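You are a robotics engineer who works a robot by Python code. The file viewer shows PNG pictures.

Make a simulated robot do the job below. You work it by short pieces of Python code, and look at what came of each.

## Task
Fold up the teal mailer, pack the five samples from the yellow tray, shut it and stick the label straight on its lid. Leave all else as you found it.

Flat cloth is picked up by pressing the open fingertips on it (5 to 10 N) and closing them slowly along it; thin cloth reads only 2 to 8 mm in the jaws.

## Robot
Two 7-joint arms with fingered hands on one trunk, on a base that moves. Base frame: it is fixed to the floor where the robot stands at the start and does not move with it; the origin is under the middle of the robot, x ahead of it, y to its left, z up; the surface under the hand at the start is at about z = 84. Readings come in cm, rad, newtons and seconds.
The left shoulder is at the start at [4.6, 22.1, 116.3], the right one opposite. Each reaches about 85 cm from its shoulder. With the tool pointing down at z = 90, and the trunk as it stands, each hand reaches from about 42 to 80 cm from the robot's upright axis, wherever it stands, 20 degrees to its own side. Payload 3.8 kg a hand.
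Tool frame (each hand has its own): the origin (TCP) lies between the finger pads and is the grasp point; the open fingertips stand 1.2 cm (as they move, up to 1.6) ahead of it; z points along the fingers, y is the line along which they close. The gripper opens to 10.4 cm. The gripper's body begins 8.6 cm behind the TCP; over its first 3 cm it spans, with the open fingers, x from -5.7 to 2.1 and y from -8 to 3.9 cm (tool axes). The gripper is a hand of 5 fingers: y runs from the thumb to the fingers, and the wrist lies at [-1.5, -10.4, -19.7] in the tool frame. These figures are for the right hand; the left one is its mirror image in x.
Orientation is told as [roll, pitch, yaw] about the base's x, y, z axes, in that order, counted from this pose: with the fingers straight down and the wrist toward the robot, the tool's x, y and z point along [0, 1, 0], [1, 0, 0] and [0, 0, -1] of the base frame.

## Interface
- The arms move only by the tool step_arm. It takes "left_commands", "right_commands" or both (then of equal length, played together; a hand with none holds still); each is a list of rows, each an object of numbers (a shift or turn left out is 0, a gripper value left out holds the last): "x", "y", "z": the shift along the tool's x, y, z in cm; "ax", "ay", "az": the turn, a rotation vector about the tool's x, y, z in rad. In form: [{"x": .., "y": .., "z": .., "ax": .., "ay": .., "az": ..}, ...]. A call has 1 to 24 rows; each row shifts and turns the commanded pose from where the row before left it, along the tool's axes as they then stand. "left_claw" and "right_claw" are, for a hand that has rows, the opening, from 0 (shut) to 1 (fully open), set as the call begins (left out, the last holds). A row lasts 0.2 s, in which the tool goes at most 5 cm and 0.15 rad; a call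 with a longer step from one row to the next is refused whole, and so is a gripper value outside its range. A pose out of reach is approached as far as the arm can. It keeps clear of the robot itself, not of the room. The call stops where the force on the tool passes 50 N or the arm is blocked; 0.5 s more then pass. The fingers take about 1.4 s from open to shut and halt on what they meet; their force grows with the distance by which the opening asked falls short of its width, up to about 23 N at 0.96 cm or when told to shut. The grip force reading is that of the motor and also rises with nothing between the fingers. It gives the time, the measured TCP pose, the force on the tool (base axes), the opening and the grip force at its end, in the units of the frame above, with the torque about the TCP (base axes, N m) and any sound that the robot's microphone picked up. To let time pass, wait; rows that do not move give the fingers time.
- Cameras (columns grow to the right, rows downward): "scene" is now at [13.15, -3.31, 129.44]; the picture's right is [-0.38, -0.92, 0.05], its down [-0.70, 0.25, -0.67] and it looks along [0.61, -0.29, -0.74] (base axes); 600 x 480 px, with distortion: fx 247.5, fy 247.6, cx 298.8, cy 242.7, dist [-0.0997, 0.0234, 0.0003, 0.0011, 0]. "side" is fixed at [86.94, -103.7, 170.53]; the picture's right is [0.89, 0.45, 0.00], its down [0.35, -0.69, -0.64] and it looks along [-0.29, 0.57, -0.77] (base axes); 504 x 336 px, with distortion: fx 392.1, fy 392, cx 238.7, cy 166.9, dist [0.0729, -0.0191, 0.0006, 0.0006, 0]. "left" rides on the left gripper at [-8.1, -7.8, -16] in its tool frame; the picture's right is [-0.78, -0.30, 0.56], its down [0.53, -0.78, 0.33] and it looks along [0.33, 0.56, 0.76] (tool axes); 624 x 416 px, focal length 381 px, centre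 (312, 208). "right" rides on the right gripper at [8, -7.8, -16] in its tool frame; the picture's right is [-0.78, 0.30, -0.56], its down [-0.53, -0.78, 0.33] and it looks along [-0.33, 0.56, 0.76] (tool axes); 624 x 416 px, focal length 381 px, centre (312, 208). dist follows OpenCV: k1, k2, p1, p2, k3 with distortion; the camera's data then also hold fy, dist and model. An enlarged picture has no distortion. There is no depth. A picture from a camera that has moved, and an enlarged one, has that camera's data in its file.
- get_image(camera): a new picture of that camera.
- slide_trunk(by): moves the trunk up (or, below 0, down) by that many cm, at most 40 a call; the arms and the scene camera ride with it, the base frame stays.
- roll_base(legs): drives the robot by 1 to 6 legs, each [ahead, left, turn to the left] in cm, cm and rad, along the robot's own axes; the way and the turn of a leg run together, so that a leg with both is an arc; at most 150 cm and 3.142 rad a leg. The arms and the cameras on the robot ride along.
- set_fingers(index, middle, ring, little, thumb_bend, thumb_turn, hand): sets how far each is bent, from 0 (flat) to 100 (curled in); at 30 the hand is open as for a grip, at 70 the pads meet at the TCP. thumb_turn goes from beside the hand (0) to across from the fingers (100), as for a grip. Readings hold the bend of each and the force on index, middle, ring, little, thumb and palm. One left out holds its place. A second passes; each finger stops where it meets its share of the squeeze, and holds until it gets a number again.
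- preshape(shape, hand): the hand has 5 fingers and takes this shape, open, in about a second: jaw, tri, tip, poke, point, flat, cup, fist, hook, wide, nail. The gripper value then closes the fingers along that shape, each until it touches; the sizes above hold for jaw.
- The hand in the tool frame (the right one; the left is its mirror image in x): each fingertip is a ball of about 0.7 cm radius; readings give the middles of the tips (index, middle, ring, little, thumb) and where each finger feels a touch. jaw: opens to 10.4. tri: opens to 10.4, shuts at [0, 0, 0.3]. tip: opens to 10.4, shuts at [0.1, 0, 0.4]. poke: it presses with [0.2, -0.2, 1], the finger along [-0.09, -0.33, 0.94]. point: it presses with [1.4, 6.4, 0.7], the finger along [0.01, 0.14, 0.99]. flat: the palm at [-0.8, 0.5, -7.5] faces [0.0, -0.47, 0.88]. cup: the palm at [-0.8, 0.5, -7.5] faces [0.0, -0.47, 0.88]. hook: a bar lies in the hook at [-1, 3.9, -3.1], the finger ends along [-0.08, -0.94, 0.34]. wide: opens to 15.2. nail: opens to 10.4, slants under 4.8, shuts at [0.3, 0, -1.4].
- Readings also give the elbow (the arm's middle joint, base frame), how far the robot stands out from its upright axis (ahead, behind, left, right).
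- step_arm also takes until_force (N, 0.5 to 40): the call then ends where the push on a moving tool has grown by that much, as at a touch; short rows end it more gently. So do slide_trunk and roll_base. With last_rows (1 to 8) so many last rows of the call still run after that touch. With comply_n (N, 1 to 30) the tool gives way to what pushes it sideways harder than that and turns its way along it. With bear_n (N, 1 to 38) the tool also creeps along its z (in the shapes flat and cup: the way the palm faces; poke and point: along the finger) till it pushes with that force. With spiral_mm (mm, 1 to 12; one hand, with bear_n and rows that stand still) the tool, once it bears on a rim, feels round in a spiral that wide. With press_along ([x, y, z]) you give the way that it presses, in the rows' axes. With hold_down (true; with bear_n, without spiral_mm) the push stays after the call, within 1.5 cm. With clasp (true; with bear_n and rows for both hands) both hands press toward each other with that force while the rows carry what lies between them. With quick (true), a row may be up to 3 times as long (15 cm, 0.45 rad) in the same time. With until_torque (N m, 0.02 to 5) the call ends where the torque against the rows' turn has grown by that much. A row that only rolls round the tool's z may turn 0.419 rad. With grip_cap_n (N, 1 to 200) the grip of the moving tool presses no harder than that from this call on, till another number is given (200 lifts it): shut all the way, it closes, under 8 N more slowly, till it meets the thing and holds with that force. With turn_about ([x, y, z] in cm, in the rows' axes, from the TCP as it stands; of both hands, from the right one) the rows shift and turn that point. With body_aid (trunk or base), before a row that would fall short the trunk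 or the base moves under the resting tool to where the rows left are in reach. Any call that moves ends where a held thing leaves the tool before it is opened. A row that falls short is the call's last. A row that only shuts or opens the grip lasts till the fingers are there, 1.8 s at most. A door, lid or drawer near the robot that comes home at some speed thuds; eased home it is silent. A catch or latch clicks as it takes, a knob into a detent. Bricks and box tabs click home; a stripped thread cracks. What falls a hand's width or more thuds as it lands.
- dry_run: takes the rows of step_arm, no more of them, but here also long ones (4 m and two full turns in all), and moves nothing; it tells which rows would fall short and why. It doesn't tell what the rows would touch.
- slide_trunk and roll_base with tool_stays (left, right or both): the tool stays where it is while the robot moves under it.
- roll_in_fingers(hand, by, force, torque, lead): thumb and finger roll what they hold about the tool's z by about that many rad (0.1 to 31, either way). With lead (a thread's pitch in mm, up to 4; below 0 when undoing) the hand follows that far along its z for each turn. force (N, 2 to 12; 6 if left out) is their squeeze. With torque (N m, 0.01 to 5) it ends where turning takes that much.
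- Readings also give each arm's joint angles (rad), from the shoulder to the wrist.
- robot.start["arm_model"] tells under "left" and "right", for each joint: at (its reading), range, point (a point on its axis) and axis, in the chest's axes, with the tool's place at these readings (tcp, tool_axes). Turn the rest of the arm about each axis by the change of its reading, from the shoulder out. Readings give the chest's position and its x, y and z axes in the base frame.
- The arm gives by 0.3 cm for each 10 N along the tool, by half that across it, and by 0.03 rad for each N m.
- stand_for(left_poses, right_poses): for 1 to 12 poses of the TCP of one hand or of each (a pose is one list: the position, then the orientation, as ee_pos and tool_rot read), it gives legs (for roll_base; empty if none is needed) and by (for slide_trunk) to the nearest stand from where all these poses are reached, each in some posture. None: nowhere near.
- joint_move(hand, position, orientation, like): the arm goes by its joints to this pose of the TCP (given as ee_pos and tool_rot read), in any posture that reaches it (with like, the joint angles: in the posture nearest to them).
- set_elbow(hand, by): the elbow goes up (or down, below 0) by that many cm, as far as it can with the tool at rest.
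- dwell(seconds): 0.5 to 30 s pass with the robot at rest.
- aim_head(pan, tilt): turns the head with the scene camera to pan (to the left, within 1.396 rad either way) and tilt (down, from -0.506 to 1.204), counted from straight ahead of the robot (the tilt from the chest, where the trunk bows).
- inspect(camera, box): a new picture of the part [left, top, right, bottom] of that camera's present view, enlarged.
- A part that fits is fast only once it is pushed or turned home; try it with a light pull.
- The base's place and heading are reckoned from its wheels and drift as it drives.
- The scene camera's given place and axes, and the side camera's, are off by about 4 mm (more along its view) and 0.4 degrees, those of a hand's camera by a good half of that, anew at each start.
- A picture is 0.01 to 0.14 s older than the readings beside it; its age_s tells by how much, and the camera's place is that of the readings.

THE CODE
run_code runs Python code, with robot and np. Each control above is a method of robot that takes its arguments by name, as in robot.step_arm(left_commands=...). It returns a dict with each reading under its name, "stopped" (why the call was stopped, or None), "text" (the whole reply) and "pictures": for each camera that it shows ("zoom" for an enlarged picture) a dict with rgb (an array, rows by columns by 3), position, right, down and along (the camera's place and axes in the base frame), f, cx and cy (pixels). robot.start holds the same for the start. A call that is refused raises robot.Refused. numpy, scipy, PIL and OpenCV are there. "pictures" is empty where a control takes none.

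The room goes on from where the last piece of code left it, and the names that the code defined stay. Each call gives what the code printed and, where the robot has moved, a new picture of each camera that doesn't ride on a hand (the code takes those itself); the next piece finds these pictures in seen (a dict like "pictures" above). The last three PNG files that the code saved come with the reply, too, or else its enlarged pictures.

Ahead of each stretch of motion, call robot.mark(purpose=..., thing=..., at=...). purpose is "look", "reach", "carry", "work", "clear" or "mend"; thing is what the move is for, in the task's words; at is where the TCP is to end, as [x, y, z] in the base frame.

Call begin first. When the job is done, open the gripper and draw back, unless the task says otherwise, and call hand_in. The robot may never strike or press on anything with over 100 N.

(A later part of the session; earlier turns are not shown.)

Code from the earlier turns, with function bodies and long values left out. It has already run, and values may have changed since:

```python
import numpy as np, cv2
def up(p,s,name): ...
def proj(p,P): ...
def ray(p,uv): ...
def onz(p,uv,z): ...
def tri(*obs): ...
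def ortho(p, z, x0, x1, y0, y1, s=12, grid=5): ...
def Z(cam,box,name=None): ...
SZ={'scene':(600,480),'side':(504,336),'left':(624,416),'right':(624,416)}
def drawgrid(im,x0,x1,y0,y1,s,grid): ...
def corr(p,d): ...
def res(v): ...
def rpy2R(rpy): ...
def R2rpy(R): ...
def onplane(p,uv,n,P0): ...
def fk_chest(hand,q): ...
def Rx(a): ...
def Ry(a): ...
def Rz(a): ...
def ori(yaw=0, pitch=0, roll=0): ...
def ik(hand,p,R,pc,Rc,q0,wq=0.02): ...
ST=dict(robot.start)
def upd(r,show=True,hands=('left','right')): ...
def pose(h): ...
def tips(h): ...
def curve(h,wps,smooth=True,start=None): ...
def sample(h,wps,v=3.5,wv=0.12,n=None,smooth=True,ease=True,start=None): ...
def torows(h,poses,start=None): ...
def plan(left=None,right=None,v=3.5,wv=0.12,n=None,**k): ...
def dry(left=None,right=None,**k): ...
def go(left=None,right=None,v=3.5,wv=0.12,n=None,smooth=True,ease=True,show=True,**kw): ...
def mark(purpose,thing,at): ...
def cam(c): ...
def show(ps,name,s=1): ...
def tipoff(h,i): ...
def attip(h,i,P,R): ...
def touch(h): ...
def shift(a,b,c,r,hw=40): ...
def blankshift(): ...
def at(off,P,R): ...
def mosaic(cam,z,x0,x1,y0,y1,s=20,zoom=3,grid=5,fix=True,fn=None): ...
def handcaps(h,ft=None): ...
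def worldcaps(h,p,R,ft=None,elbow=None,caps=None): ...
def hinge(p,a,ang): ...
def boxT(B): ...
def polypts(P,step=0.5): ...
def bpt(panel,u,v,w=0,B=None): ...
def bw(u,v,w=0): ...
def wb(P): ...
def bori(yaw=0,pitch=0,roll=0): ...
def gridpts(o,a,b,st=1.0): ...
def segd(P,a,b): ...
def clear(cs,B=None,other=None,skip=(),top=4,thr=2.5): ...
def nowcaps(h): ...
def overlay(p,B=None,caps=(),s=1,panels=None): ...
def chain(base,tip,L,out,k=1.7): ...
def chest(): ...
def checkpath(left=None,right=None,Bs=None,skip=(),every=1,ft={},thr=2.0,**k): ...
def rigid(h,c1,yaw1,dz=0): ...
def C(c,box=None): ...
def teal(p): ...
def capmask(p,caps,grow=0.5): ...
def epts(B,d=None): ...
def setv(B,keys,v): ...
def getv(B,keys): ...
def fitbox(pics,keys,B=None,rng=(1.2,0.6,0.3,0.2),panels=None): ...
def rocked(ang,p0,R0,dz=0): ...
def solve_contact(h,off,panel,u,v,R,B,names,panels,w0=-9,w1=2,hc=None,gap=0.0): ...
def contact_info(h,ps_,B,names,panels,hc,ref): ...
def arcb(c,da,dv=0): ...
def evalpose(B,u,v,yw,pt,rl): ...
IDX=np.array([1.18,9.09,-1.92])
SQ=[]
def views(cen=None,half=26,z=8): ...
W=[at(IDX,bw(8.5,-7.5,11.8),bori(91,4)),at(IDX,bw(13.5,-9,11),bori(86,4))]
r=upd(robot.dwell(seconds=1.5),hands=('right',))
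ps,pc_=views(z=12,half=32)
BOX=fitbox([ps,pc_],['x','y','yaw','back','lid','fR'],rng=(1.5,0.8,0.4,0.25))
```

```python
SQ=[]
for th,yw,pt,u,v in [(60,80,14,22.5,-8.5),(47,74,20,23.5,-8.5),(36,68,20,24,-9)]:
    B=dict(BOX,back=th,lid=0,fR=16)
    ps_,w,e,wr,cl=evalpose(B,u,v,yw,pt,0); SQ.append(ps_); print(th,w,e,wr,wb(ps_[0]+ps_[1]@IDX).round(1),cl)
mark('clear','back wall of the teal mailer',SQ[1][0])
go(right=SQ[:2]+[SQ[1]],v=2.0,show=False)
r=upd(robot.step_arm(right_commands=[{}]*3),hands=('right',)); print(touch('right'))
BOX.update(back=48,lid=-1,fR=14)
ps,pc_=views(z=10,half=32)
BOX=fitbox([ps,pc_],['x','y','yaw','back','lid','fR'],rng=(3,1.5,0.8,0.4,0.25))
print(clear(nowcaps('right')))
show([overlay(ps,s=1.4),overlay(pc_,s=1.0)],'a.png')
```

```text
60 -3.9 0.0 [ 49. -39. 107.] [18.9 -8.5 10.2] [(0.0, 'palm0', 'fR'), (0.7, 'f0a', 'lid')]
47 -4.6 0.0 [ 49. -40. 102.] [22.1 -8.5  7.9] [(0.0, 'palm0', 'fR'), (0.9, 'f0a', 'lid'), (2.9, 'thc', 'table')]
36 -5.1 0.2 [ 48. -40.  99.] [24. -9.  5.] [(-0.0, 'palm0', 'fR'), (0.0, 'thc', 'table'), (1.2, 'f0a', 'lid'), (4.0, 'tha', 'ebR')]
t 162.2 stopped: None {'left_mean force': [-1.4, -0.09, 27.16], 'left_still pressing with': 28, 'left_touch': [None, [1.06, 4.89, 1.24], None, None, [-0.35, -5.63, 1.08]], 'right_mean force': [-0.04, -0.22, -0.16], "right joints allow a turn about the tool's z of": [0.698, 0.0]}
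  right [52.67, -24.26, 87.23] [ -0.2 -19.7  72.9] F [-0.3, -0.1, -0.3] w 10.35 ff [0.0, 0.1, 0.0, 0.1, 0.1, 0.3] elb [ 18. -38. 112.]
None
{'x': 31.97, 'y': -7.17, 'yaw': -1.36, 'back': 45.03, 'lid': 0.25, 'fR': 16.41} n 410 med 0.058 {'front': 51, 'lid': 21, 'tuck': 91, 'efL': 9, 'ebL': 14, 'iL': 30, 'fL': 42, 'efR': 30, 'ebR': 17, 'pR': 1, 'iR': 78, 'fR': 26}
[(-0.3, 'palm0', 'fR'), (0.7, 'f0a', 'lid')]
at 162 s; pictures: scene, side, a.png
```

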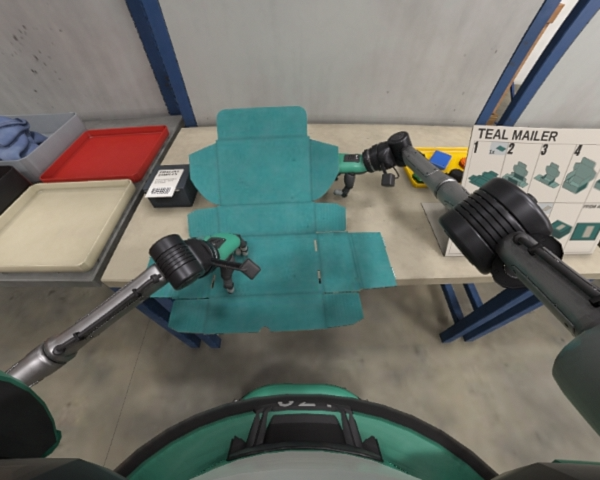

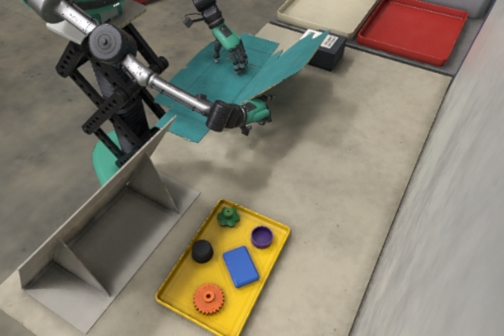

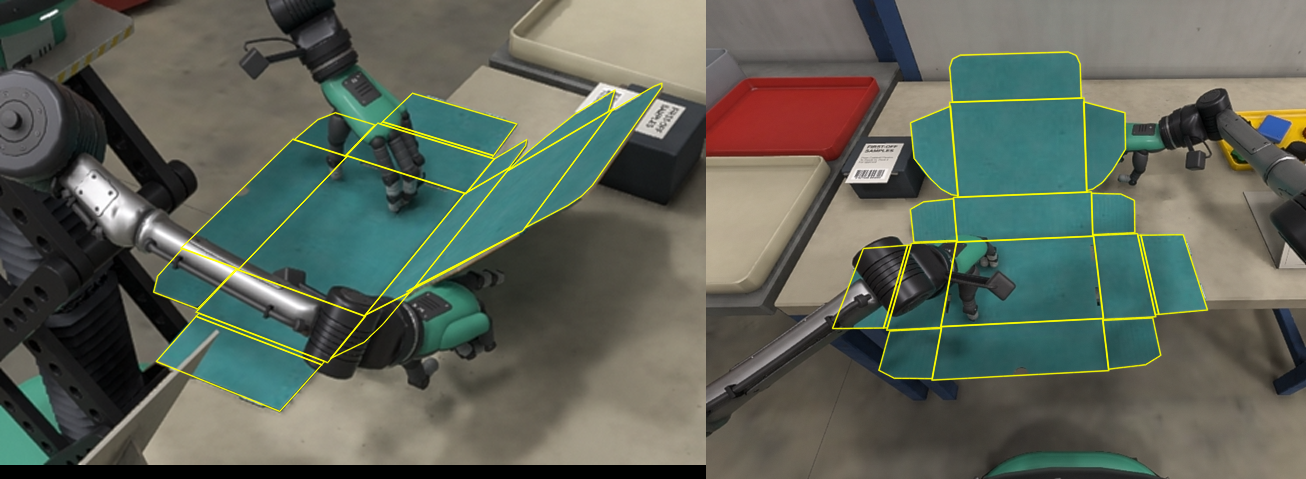

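```python
Rh=bori(-35,-0.5); Ph=bw(2.8,26,1.15)
ftL=np.array([[-0.61,3.1,0.35],[1.1,3.0,0.41],[2.74,3.1,0.0],[4.3,3.2,-1.3],[0.1,-3.1,0.27]])
for th in(90,120,150,170,179):
    q,e,el,wr=ik('left',Ph,Rh,*chest(),np.array(ST['left_joint angles']))
    print(th,round(e,1),el.round(0),clear(worldcaps('left',Ph,Rh,ft=ftL,elbow=el),dict(BOX,back=th),skip=('base','table','iL','sL','pL'),thr=4))
mark('reach','hold the teal mailer down',Ph)
p,R=pose('left')
go(left=[(p+[0,0.3,2.0],R),(bw(1,18,3.8),bori(-25,0)),(Ph+[0,0,2.0],Rh),(Ph+[0,0,0.3],Rh)],v=3,left_claw=0.45,show=False)
r=upd(robot.step_arm(left_commands=[{}]*6,bear_n=28,hold_down=True)); print(touch('left'),wb(tips('left')).round(1))
ps,pc_=views(z=10,half=32)
BOX=fitbox([ps,pc_],['x','y','yaw','back','lid','fR'],rng=(1.5,0.8,0.4,0.25))
SQ=[];TH=[]
for th,yw,pt,u,v in [(60,80,14,23,-8),(78,87,8,22.5,-7),(95,90,3,22,-6),(115,90,-3,21,-6),(135,88,-8,20,-6),(155,84,-11,18,-6),(170,80,-13,16,-6)]:
    B=dict(BOX,back=th,lid=3,fR=13)
    ps_,w,e,wr,cl=evalpose(B,u,v,yw,pt,0); SQ.append(ps_); TH.append(th); print(th,w,e,wr,wb(ps_[0]+ps_[1]@IDX).round(1),cl)
dry(right=SQ)
```

```text
90 0.0 [ -4.  34. 106.] [(2.4, 'f0a', 'ebL')]
120 0.0 [ -4.  34. 106.] [(1.1, 'f0a', 'ebL')]
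150 0.0 [ -4.  34. 106.] [(1.7, 'f0b', 'ebL')]
170 0.0 [ -4.  34. 106.] [(2.1, 'f0b', 'ebL')]
179 0.0 [ -4.  34. 106.] [(2.4, 'f0b', 'ebL')]
t 166.0 stopped: None {'left_mean force': [-0.41, 1.96, 26.55], 'left_still pressing with': 28, 'left_touch': [[-1.04, 3.22, 1.27], None, None, None, [-0.38, -3.52, 1.16]], 'right_mean force': [0.06, -0.18, -0.23], "left joints allow a turn about the tool's z of": [2.793, -2.094]}
  left [35.63, 18.93, 85.46] [  0.3   0.  -36.3] F [0.2, 2.9, 28.3] w 4.63 ff [9.8, 0.1, 0.1, 0.0, 17.7, 0.1] elb [ -1.  38. 115.]
  right [52.64, -24.3, 87.21] [ -0.2 -19.7  72.9] F [-0.4, -0.5, 0.1] w 10.35 ff [0.1, 0.0, 0.0, 0.0, 0.0, 0.1] elb [ 18. -38. 112.]
{0: ([37.61, 16.19, 84.18], [-0.15, -0.46, -0.85]), 4: ([32.57, 20.71, 84.3], [-0.63, -0.08, -0.85])} [[ 5.2 23.9  0.7]
 [ 6.2 25.3  0.8]
 [ 7.1 26.6  1.2]
 [ 8.1 27.7  2.4]
 [ 0.6 28.   0.8]]
{'x': 31.88, 'y': -7.14, 'yaw': -1.59, 'back': 44.63, 'lid': 0.38, 'fR': 16.4} n 440 med 0.064 {'front': 50, 'lid': 22, 'tuck': 91, 'efL': 21, 'ebL': 20, 'sL': 3, 'pL': 1, 'iL': 40, 'fL': 41, 'efR': 30, 'ebR': 17, 'pR': 1, 'iR': 78, 'fR': 25}
60 -4.1 0.0 [ 49. -39. 108.] [19.1 -8.  10.9] [(-0.0, 'palm0', 'fR'), (0.8, 'f0a', 'lid')]
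78 -2.4 0.0 [ 46. -36. 113.] [13.4 -7.  13.5] [(0.0, 'palm0', 'fR'), (0.2, 'f0a', 'lid')]
95 -0.9 0.0 [ 42. -34. 115.] [ 7.8 -6.  13.6] [(0.0, 'f0b', 'lid'), (0.2, 'palm0', 'fR')]
115 -0.7 0.0 [ 37. -32. 115.] [ 3.5 -6.  11.7] [(-0.1, 'f0c', 'lid'), (2.0, 'thc', 'fR'), (3.7, 'f0c', 'back')]
135 -0.7 0.0 [ 34. -30. 113.] [ 0.5 -6.   8.6] [(-0.1, 'f0c', 'lid'), (2.2, 'f1a', 'fR'), (2.7, 'f0c', 'back'), (3.8, 'f1a', 'ebR')]
155 -0.7 0.0 [ 32. -29. 110.] [-0.1 -6.   4.6] [(-0.1, 'f0c', 'lid'), (0.8, 'f0c', 'back'), (2.2, 'f1a', 'fR'), (2.4, 'f1a', 'ebR')]
170 -0.7 0.0 [ 32. -28. 108.] [ 1.  -6.   2.1] [(-0.0, 'f0c', 'back'), (0.2, 'f0c', 'lid'), (1.5, 'f0c', 'base'), (1.7, 'f0c', 'table'), (2.1, 'thc', 'ebR')]
10 rows: every row is in reach
right fingertips at the last pose, as now bent (base frame): [[32.8, -13.0, 86.6], [33.0, -22.0, 91.4], [34.6, -22.4, 92.2], [35.6, -22.6, 92.8], [31.3, -24.5, 88.8]]
at 166 s; pictures: scene, side, 597_zoom.png, 599_zoom.png
```

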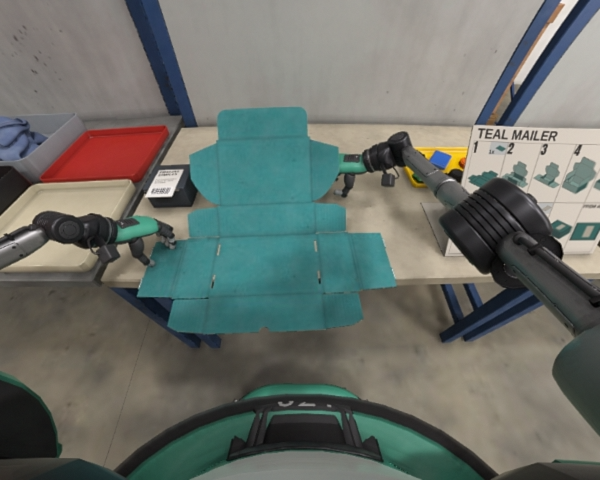

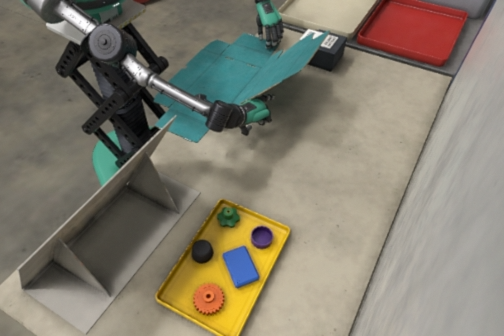

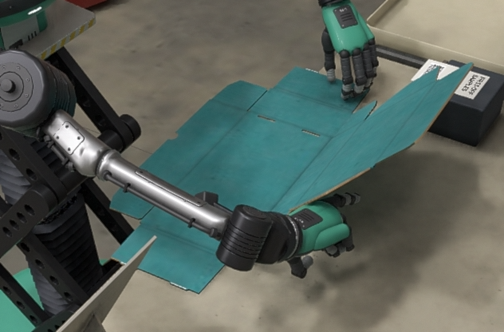

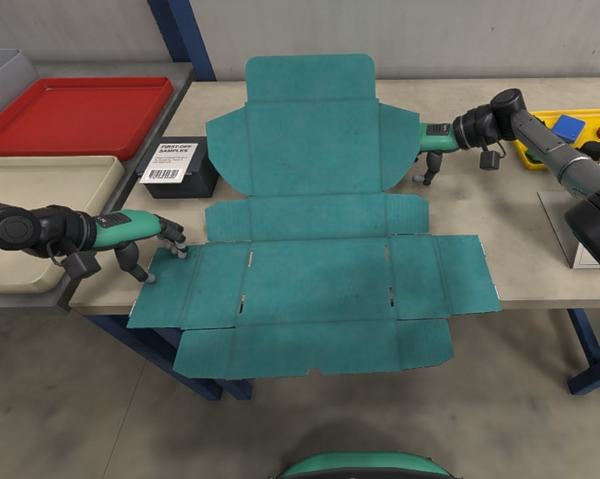

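```python
mark('work','fold the back wall over to set its crease',SQ[4][0])
go(right=SQ[:5],v=2.2,until_force=8); print(touch('right'))
BOX.update(back=133,lid=4,fR=13)
ps,pc_=views(z=6,half=32)
BOX=fitbox([ps,pc_],['x','y','yaw','back','lid'],rng=(2.5,1.5,0.8,0.4,0.25))
show([overlay(ps,s=1.4),overlay(pc_,s=1.0)],'a.png')
```

```text
t 176.3 stopped: None {'left_still pressing with': 28, 'left_touch': [[-0.96, 3.2, 1.22], [0.73, 2.96, 1.22], None, None, [-0.36, -3.5, 1.2]], 'right_touch': [[1.25, 9.31, -1.58], None, None, None, None], "right joints allow a turn about the tool's z of": [3.316, -2.443]}
  right [32.82, -22.36, 92.46] [ 0.2  7.6 86.3] F [1.2, 0.2, 0.1] w 10.37 ff [1.4, 0.0, 0.0, 0.0, 0.0, 0.0] elb [ 10. -53. 110.]
{0: ([32.18, -12.86, 92.8], [-0.29, 0.09, -0.49])}
{'x': 31.91, 'y': -7.17, 'yaw': -1.95, 'back': 128.88, 'lid': 8.87} n 542 med 0.045 {'base': 69, 'front': 37, 'back': 87, 'lid': 39, 'tuck': 28, 'efL': 1, 'ebL': 22, 'sL': 21, 'pL': 3, 'iL': 32, 'fL': 37, 'efR': 36, 'ebR': 12, 'sR': 14, 'pR': 3, 'iR': 84, 'fR': 17}
at 177 s; pictures: scene, side, a.png
```

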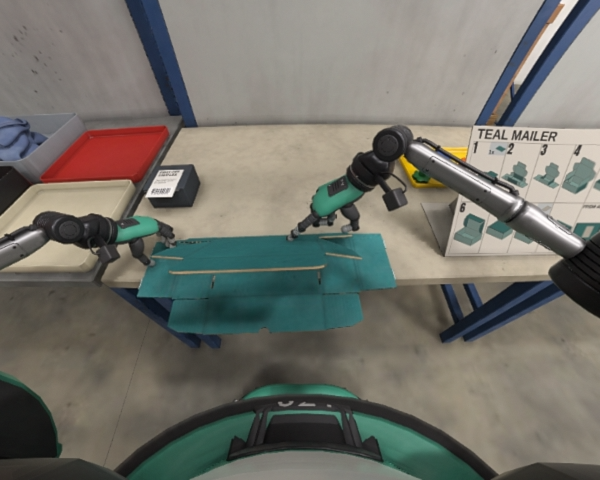

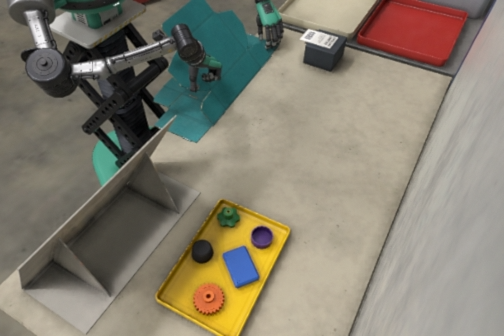

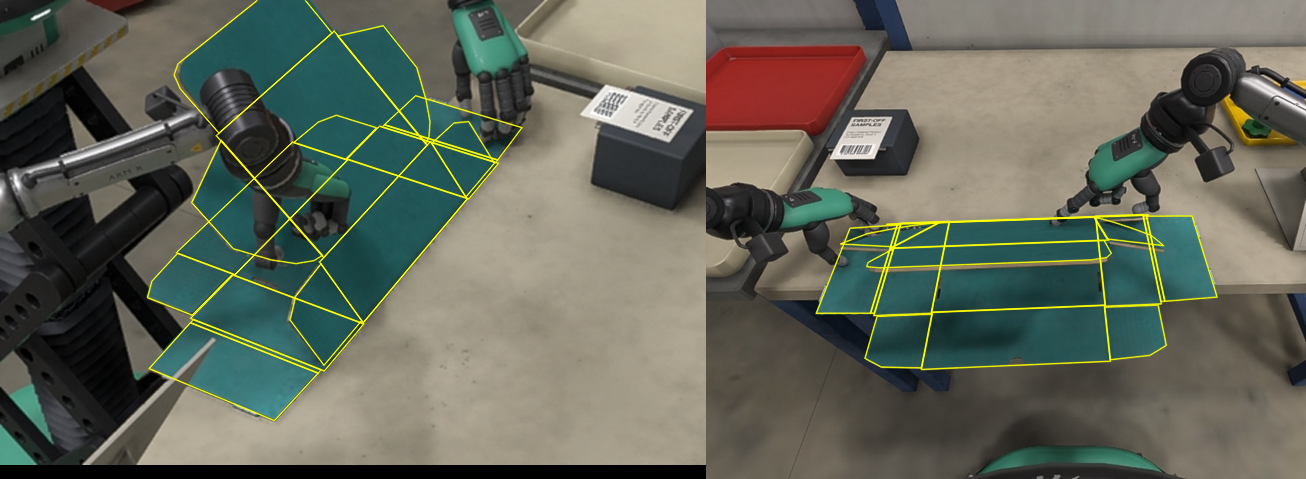

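```python
def onpanel(panel,u,v,R,w=-0.75,off=None,**ang): return at(IDX if off is None else off,bpt(panel,u,v,w,dict(BOX,**ang)),R)
W=[onpanel('back',17,-6,bori(86,-10),back=148),onpanel('back',15.3,-6,bori(82,-12),back=164),onpanel('back',15,-6,bori(80,-13),back=178)]
mark('work','fold the back wall over to set its crease',W[-1][0])
go(right=W,v=1.0,until_force=7); print(touch('right'),wb(tips('right')[0]))
r=upd(robot.dwell(seconds=1.0),hands=('right',))
BOX.update(back=172,lid=4,fR=5)
ps,pc_=views(z=3,half=32)
BOX=fitbox([ps,pc_],['x','y','yaw','back','lid'],rng=(2.5,1.5,0.8,0.4,0.25))
show([overlay(ps,s=1.4),overlay(pc_,s=1.0)],'a.png')
```

```text
t 178.4 stopped: stopped in row 4 (right hand): the force on the tool changed by as much as was asked; the commanded pose now lies on the row's line, as far along as the tool got {'left_still pressing with': 28, 'left_touch': [[-0.95, 3.3, 1.22], [0.71, 2.89, 1.22], None, None, [-0.44, -3.57, 1.16]], 'right_touch': [[0.83, 9.69, -2.1], None, None, None, None], "right joints allow a turn about the tool's z of": [2.094, -2.443], 'stopped in row 4 (right hand)': "the force on the tool changed by as much as was asked; the commanded pose now lies on the row's line, as far along as the tool got"}
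  right [33.52, -22.51, 90.57] [ 0.   8.7 84.7] F [-0.1, -0.2, 1.0] w 10.82 ff [1.1, 0.0, 0.0, 0.1, 0.0, 0.0] elb [ 10. -52. 109.]
  off target right [0.75 0.05 5.07]
{0: ([33.6, -12.58, 91.19], [-0.5, -0.03, -0.43])} [ 2.372 -5.303  7.272]
t 179.5 stopped: None {'left_mean force': [-1.62, 2.92, 27.42], 'left_still pressing with': 28, 'left_touch': [[-0.97, 3.27, 1.23], [0.58, 3.0, 1.2], None, None, [-0.34, -3.56, 1.18]], 'right_mean force': [1.56, 0.33, 1.21], 'right_touch': [[1.3, 9.51, -1.76], None, None, None, None]}
  right [33.51, -22.51, 90.64] [ 0.3  9.1 84.9] F [0.1, 0.8, 1.3] w 10.6 ff [1.6, 0.0, 0.1, 0.0, 0.1, 0.1] elb [ 11. -52. 110.]
{'x': 31.75, 'y': -7.21, 'yaw': -2.37, 'back': 183.72, 'lid': -0.74} n 425 med 0.058 {'base': 66, 'front': 34, 'back': 64, 'lid': 28, 'ebL': 18, 'sL': 24, 'iL': 33, 'fL': 1, 'efR': 35, 'ebR': 14, 'sR': 17, 'pR': 2, 'iR': 82, 'fR': 7}
at 180 s; pictures: scene, side, a.png
```

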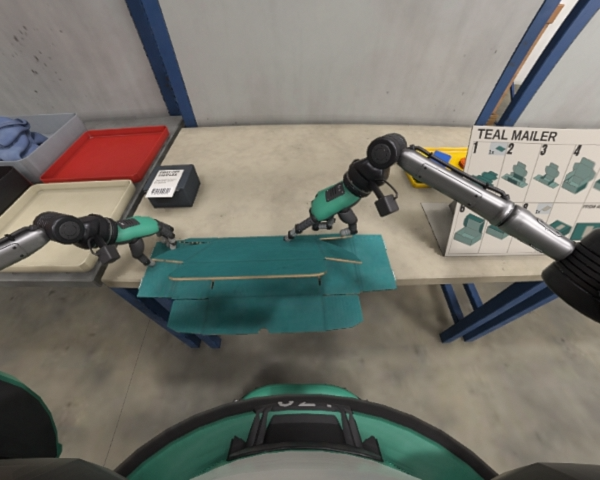

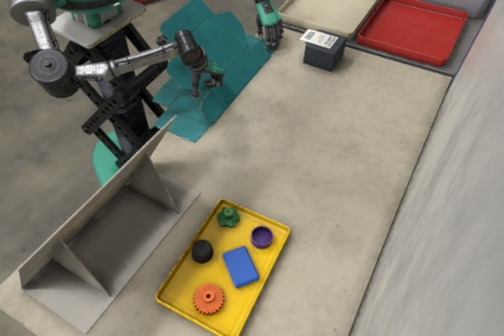

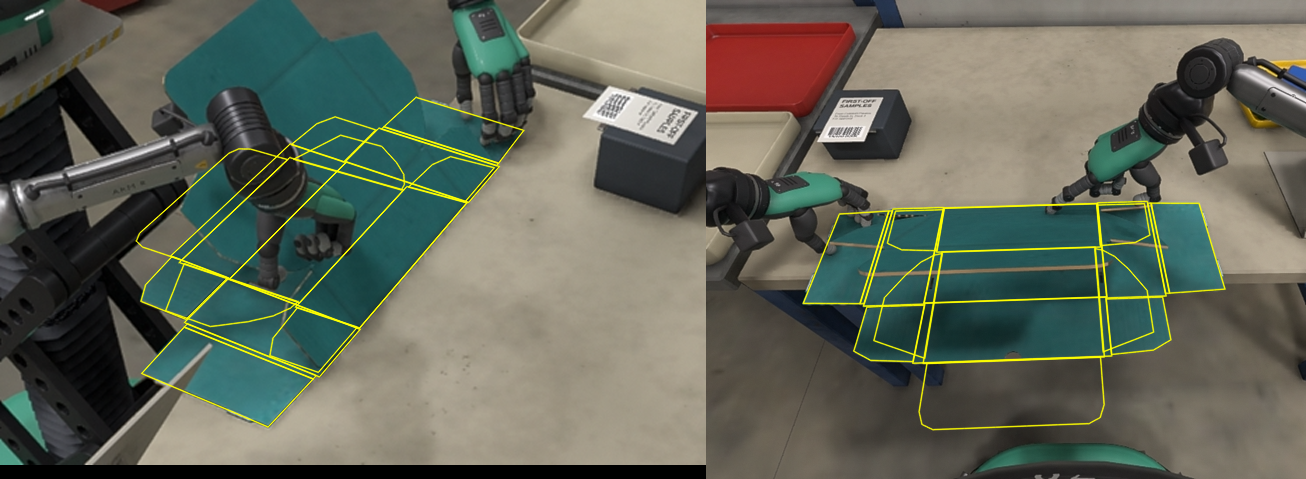

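```python
BOX.update(back=133,lid=6,fR=13)
BOX=fitbox([ps,pc_],['x','y','yaw','back','lid'],rng=(1.5,0.8,0.4,0.25))
T=wb(tips('right')[0]); 
for da in (4,4):
    p,R=pose('right'); T=wb(tips('right')[0])
    go(right=[at(tipoff('right',0),arcb(T,da),R)],n=3,ease=False,show=False)
    print(ST['right_force'],ST['right_finger forces'][0],wb(tips('right')[0]).round(2))
    ps,pc_=views(z=6,half=32)
    BOX=fitbox([ps,pc_],['x','y','yaw','back','lid'],rng=(1.5,0.8,0.4,0.25))
    if ST['right_finger forces'][0]>4: break
show([overlay(ps,s=1.4),overlay(pc_,s=1.0)],'a.png')
```

```text
{'x': 31.73, 'y': -7.21, 'yaw': -2.33, 'back': 128.94, 'lid': 12.89} n 516 med 0.048 {'base': 66, 'front': 34, 'back': 84, 'lid': 33, 'tuck': 32, 'efL': 1, 'ebL': 24, 'sL': 24, 'iL': 33, 'fL': 27, 'efR': 35, 'ebR': 12, 'sR': 17, 'pR': 2, 'iR': 82, 'fR': 10}
[1.2, -1.6, 1.9] 2.3 [ 0.8  -5.18  6.7 ]
{'x': 30.89, 'y': -7.13, 'yaw': -4.03, 'back': 128.27, 'lid': 15.51} n 533 med 0.064 {'base': 66, 'front': 34, 'back': 81, 'lid': 30, 'tuck': 32, 'efL': 5, 'ebL': 27, 'sL': 25, 'iL': 33, 'fL': 29, 'efR': 35, 'ebR': 16, 'sR': 22, 'iR': 84, 'fR': 14}
[2.4, -1.5, 1.2] 3.2 [ 1.5  -5.77  6.02]
{'x': 30.16, 'y': -7.03, 'yaw': -5.59, 'back': 127.62, 'lid': 17.34} n 544 med 0.065 {'base': 66, 'front': 33, 'back': 86, 'lid': 31, 'tuck': 31, 'efL': 7, 'ebL': 29, 'sL': 24, 'pL': 1, 'iL': 32, 'fL': 32, 'efR': 36, 'ebR': 18, 'sR': 21, 'iR': 86, 'fR': 11}
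at 182 s; pictures: scene, side, a.png
```

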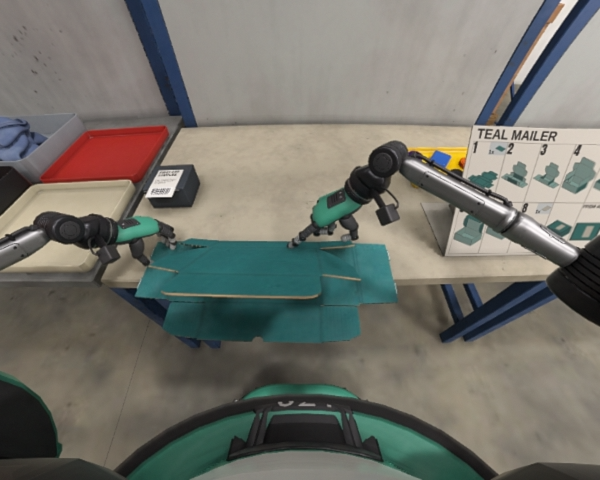

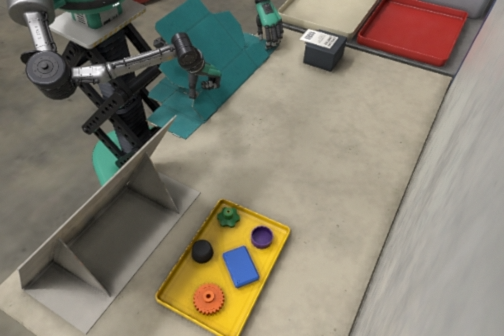

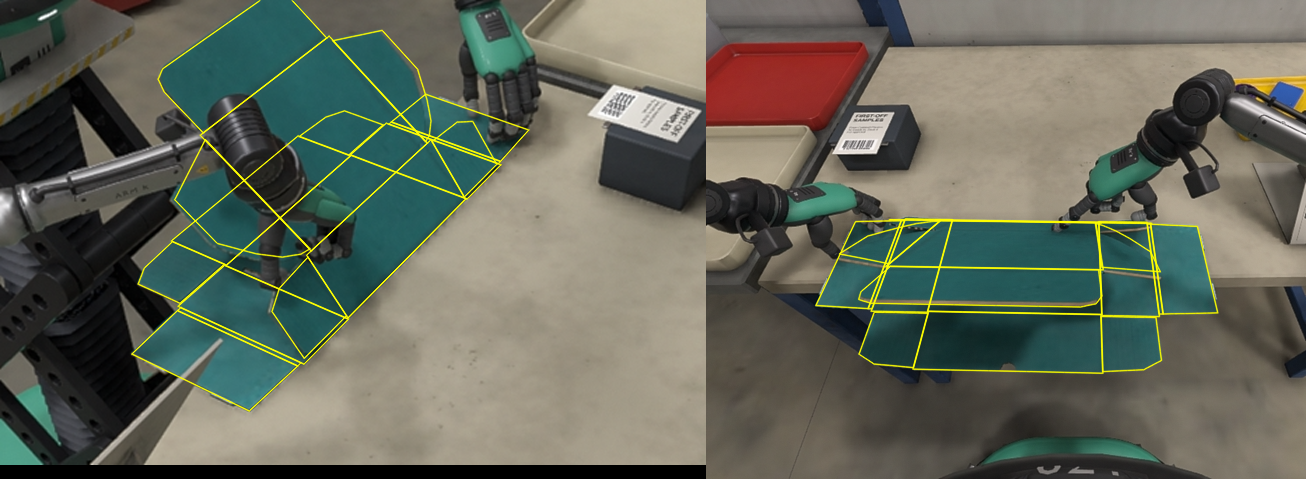

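```python
p,R=pose('right'); T=wb(tips('right')[0])
W=[at(IDX,bpt('back',17.6,-6,-0.75,dict(BOX,back=125)),R)]
go(right=W,n=3,ease=False,show=False)
for s_ in (2,8,15):
    r=robot.dwell(seconds=s_); upd(r,False); print(r['clock'],r['right_mean force'],r['right_finger forces'][0],np.linalg.norm(r['right_mean force']).round(2))
BOX.update(back=122,lid=10)
ps,pc_=views(z=6,half=32)
BOX=fitbox([ps,pc_],['x','y','yaw','back','lid'],rng=(1.5,0.8,0.4,0.25)); print(wb(tips('right')[0]))
show([overlay(ps,s=1.2)],'a.png')
```

```text
185.0 [0.69, -0.16, 0.55] 1.2 0.9
193.1 [0.91, 0.06, 0.54] 0.8 1.06
208.2 [0.94, -0.14, 0.53] 1.2 1.09
{'x': 30.01, 'y': -6.96, 'yaw': -5.98, 'back': 126.71, 'lid': 0.49} n 642 med 0.055 {'base': 72, 'front': 38, 'back': 70, 'lid': 78, 'tuck': 55, 'efL': 7, 'ebL': 31, 'sL': 24, 'pL': 2, 'iL': 27, 'fL': 30, 'efR': 35, 'ebR': 28, 'sR': 22, 'pR': 1, 'iR': 84, 'fR': 38}
[ 3.831 -5.341  8.103]
at 208 s; pictures: scene, side, a.png
```

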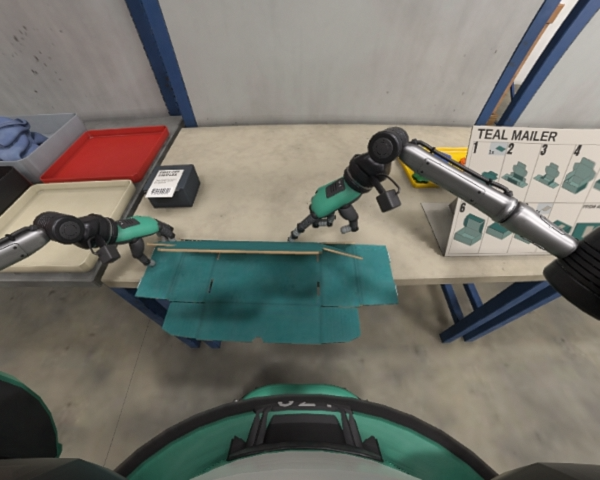

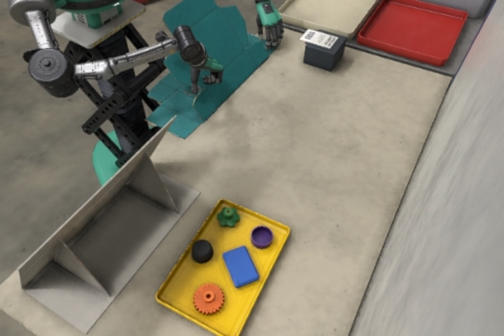

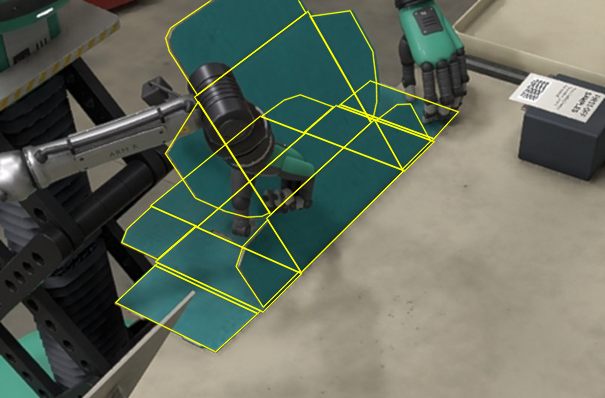

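```python
mark('clear','back wall of the teal mailer',bw(15,-12,10))
for th,yw,pt in [(100,90,0),(75,88,6)]:
    B=dict(BOX,back=th,lid=0,fR=13)
    ps_,w,e,wr,cl=evalpose(B,20,-6.5,yw,pt,0)
    mid=at(IDX,arcb(wb(tips('right')[0]),-12),bori(88,pt-3))
    go(right=[mid,ps_],v=1.8,show=False)
    r=robot.step_arm(right_commands=[{}]*5); upd(r,False); print(th,r['right_mean force'],r['right_finger forces'],touch('right'))
    BOX.update(back=th)
    ps,pc_=views(z=10,half=32)
    BOX=fitbox([ps,pc_],['x','y','yaw','back','lid'],rng=(2.5,1.5,0.8,0.4,0.25))
    if max(r['right_finger forces'])<0.15: break
show([overlay(ps,s=1.4),overlay(pc_,s=1.0)],'a.png')
```

```text
100 [0.48, -0.04, 0.1] [0.6, 0.0, 0.0, 0.0, 0.0, 0.0] {0: ([35.94, -14.27, 95.48], [-0.51, 0.09, -0.13])}
{'x': 30.0, 'y': -7.04, 'yaw': -5.91, 'back': 101.2, 'lid': 1.22} n 410 med 0.065 {'base': 36, 'front': 38, 'back': 35, 'lid': 3, 'tuck': 46, 'efL': 6, 'ebL': 25, 'sL': 12, 'iL': 26, 'fL': 25, 'efR': 35, 'ebR': 24, 'sR': 12, 'iR': 82, 'fR': 5}
75 [0.21, -0.12, 0.08] [0.1, 0.0, 0.0, 0.0, 0.1, 0.1] None
{'x': 29.95, 'y': -6.99, 'yaw': -5.86, 'back': 74.96, 'lid': -2.99} n 426 med 0.084 {'base': 13, 'front': 37, 'back': 15, 'lid': 4, 'tuck': 59, 'efL': 26, 'ebL': 32, 'sL': 15, 'pL': 1, 'iL': 36, 'fL': 35, 'efR': 29, 'ebR': 23, 'sR': 10, 'iR': 83, 'fR': 8}
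at 214 s; pictures: scene, side, a.png
```

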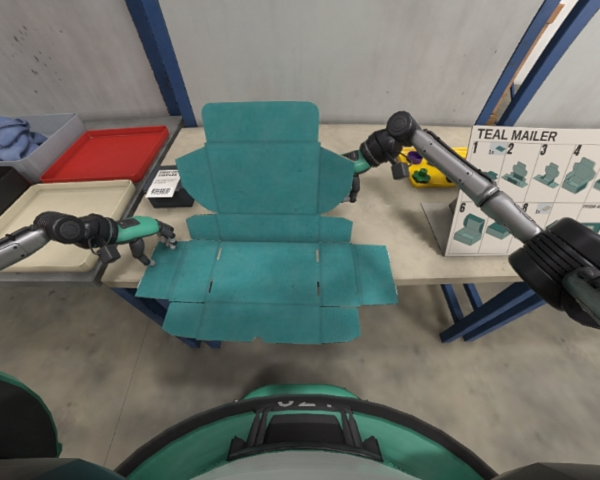

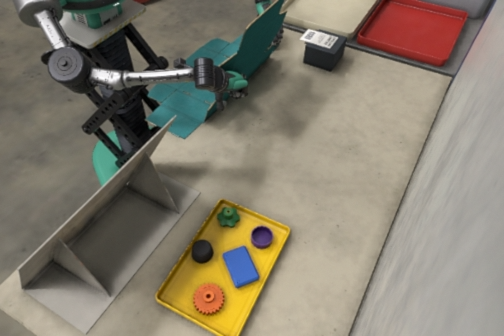

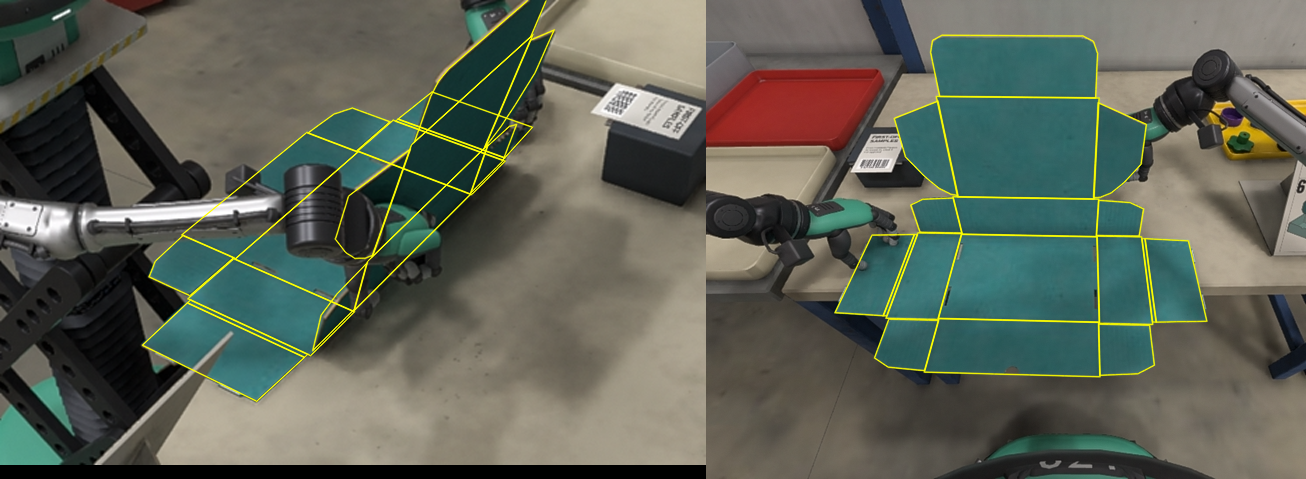

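```python
print(wb(tips('right')[0]),ST['right_elbow'])
BOX.update(back=64,lid=-2,fR=13)
W=[at(IDX,bw(17,-12,10.5),bori(78,-6)),at(IDX,bw(17.5,-18,10),bori(62,-16)),at(IDX,bw(14,-22.5,9.5),bori(48,-18)),at(IDX,bw(2,-23,8),bori(50,-10)),at(IDX,bw(-7,-21,6.5),bori(55,0))]
checkpath(right=W,thr=3,every=1); dry(right=W)
```

```text
[14.302 -6.441 10.582] [12.97, -48.67, 109.08]
0 right [(-1.2, 'palm1', 'fR'), (-0.8, 'f0b', 'lid')]
1 right [(-1.0, 'f0a', 'fR'), (-0.9, 'f0a', 'lid')]
2 right [(-1.1, 'f0a', 'fR'), (0.2, 'f0b', 'lid')]
3 right [(-1.5, 'palm0', 'fR'), (1.7, 'f0b', 'lid')]
4 right [(-0.5, 'f0a', 'fR')]
5 right [(0.4, 'f0a', 'fR')]
6 right [(1.6, 'f0a', 'fR')]
16 rows: every row is in reach
right fingertips at the last pose, as now bent (base frame): [[21.0, -27.1, 90.9], [16.2, -35.7, 93.7], [17.2, -36.9, 94.5], [18.0, -37.7, 95.1], [14.0, -36.6, 90.5]]
at 214 s; pictures: scene, side
```

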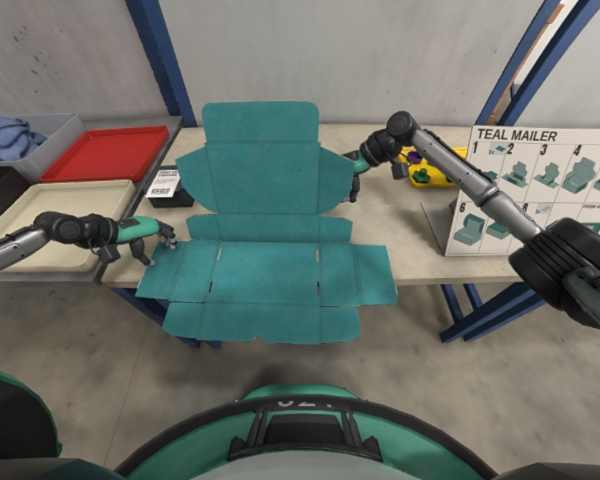

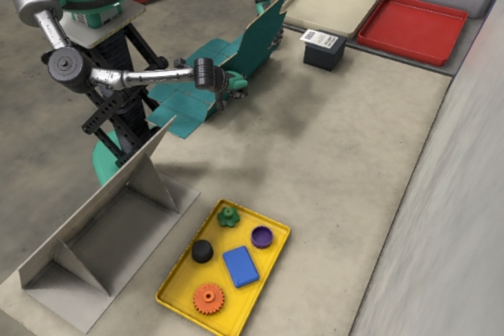

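```python
Rh=bori(-25,-1); Ph=bw(3,5.5,1.15)
WR=[at(IDX,bw(17.5,-11,10),bori(80,-4)),at(IDX,bw(18.5,-17,9),bori(68,-14)),at(IDX,bw(17,-22,7.5),bori(60,-16))]
p,R=pose('left')
WL=[(p+[0,0,2.2],R),(bw(2.5,15,4),bori(-30,-1)),(Ph+[0,0,2],Rh)]
checkpath(left=WL,right=WR,thr=2,skip=('fR','lid','table'))
mark('reach','hold the teal mailer down',Ph)
go(left=WL,right=WR,v=2.8)
r=upd(robot.roll_base(legs=[[-9,1.5,0]],tool_stays='both')); print(r['robot x, y, heading'])
ps,pc_=views(z=8,half=32)
Bs_=fitbox([ps],['x','y','yaw','back','lid'],rng=(2.5,1.5,0.8,0.4,0.25))
BOX=fitbox([pc_,C('left'),C('right')],['x','y','yaw','back','lid'],rng=(2.5,1.5,0.8,0.4,0.25))
show([overlay(ps,s=1.4),overlay(pc_,s=1.0)],'a.png')
```

```text
0 left [(1.9, 'f0c', 'iL')]
5 left [(2.0, 'f3b', 'ebL')]
6 left [(1.8, 'f3b', 'back')]
7 left [(1.6, 'f2b', 'back')]
8 left [(1.4, 'f2b', 'back')]
t 217.3 stopped: None {"left joints allow a turn about the tool's z of": [3.491, -1.745], "right joints allow a turn about the tool's z of": [3.316, -1.396]}
  left [33.21, -1.86, 85.96] [ -0.4   1.5 -30.7] F [-0.2, -0.4, -0.2] w 4.71 ff [0.0, 0.0, 0.1, 0.0, 0.1, 0.0] elb [  4.  29. 102.]
  right [40.18, -38.76, 92.52] [ 0.1 16.2 54.3] F [-0.2, 0.4, -0.3] w 10.39 ff [0.0, 0.1, 0.0, 0.0, 0.1, 0.0] elb [  8. -56. 113.]
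  off target left [-0.29 -0.04 -1.54]
t 219.9 stopped: None {}
  left [33.11, -1.72, 86.01] [ -0.4   1.5 -30.5] F [-0.2, -0.3, 0.0] w 4.71 ff [0.0, 0.0, 0.0, 0.0, 0.1, 0.1] elb [  1.  26. 101.]
  right [40.15, -38.68, 92.37] [ 0.3 16.2 54.4] F [-0.5, -0.3, -0.4] w 10.39 ff [0.1, 0.1, 0.0, 0.0, 0.0, 0.1] elb [  6. -47. 114.]
[-19.86, -9.66, -0.074]
{'x': 29.99, 'y': -6.93, 'yaw': -5.63, 'back': 55.3, 'lid': 14.48} n 258 med 0.09 {'base': 32, 'front': 10, 'back': 44, 'lid': 47, 'tuck': 8, 'efL': 13, 'ebL': 20, 'sL': 11, 'iL': 18, 'fL': 4, 'efR': 13, 'ebR': 6, 'iR': 30, 'fR': 2}
{'x': 29.91, 'y': -7.04, 'yaw': -5.51, 'back': 73.61, 'lid': -8.3} n 244 med 0.073 {'front': 30, 'lid': 2, 'tuck': 48, 'efL': 3, 'sL': 1, 'iL': 2, 'fL': 17, 'efR': 18, 'ebR': 27, 'sR': 1, 'iR': 67, 'fR': 28}
at 220 s; pictures: scene, side, a.png
```

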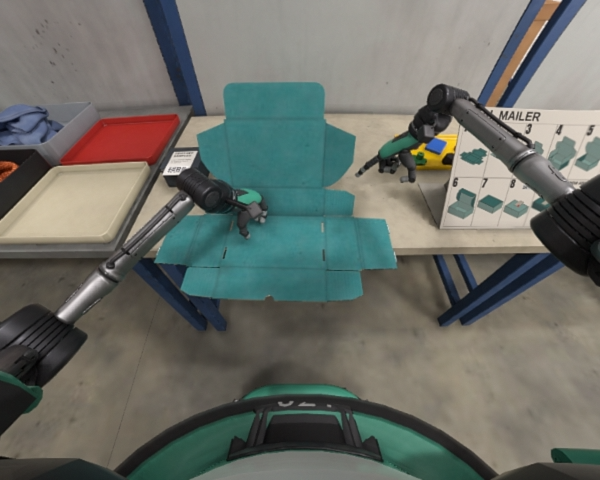

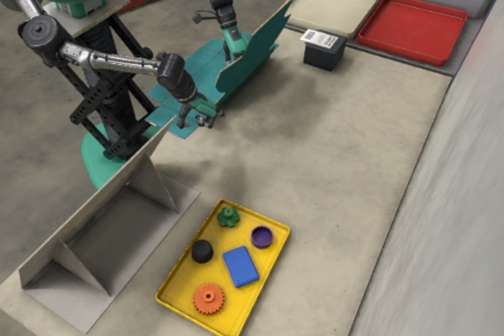

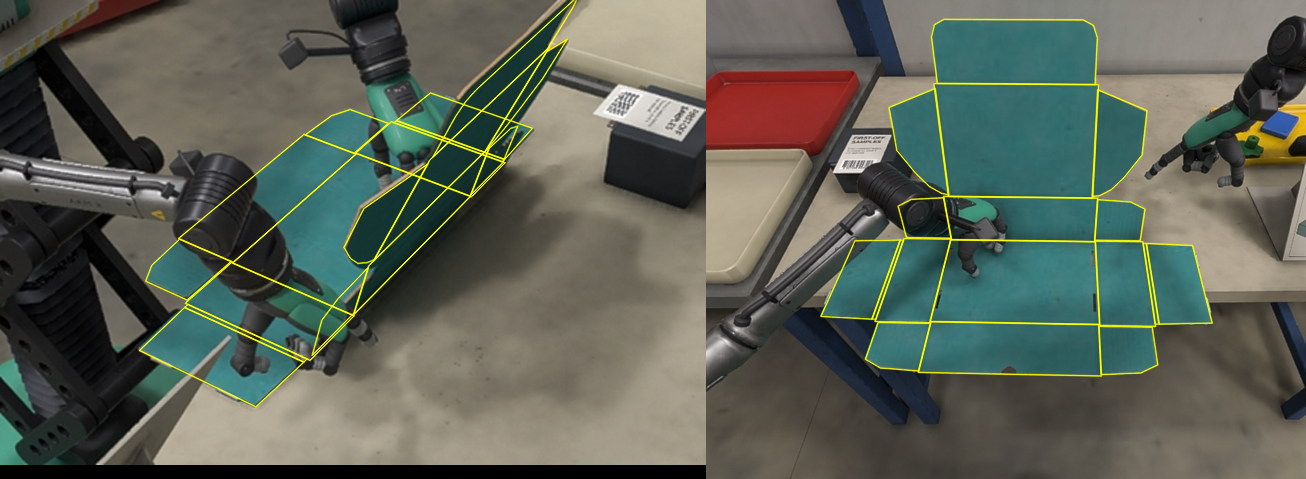

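```python
mark('work','hold the teal mailer down',Ph)
r=upd(robot.step_arm(left_commands=[dict(z=0.3)]+[{}]*5,bear_n=25,hold_down=True),hands=('left',)); print(touch('left'))
BOX.update(back=68,lid=-2)
ps,pc_=views(z=8,half=32)
BOX=fitbox([ps,pc_,C('right')],['x','y','yaw','back','lid','fR'],rng=(1.5,0.8,0.4,0.25)); print(wb(tips('left')).round(1))
show([overlay(ps,s=1.4),overlay(pc_,s=1.0)],'a.png')
```

```text
t 221.7 stopped: None {'left_mean force': [-1.38, 1.5, 21.0], 'left_still pressing with': 25, 'left_touch': [[-1.06, 3.0, 1.18], [1.02, 2.81, 1.11], None, None, [-0.36, -3.62, 1.16]], 'right_mean force': [0.08, 0.16, -0.01], "left joints allow a turn about the tool's z of": [2.094, -2.094]}
  left [33.22, -1.78, 85.38] [ -0.3   0.  -30.7] F [-2.6, 2.0, 26.0] w 4.7 ff [6.9, 7.1, 0.1, 0.0, 11.3, 0.1] elb [  1.  26. 101.]
{0: ([35.25, -4.23, 84.21], [-0.16, -0.45, -0.73]), 1: ([36.15, -2.34, 84.26], [-0.16, 0.14, -0.82]), 4: ([29.92, -0.25, 84.22], [-0.6, -0.15, -0.89])}
{'x': 30.0, 'y': -7.08, 'yaw': -5.75, 'back': 55.58, 'lid': 17.16, 'fR': 13.36} n 513 med 0.089 {'base': 33, 'front': 40, 'back': 44, 'lid': 50, 'tuck': 79, 'efL': 15, 'ebL': 20, 'sL': 11, 'iL': 18, 'fL': 18, 'efR': 31, 'ebR': 25, 'sR': 1, 'iR': 97, 'fR': 31}
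[[ 5.1  3.8  0.6]
 [ 5.8  5.2  0.7]
 [ 6.6  6.7  1.1]
 [ 7.4  8.   2.2]
 [-0.2  7.   0.8]]
at 222 s; pictures: scene, side, a.png
```

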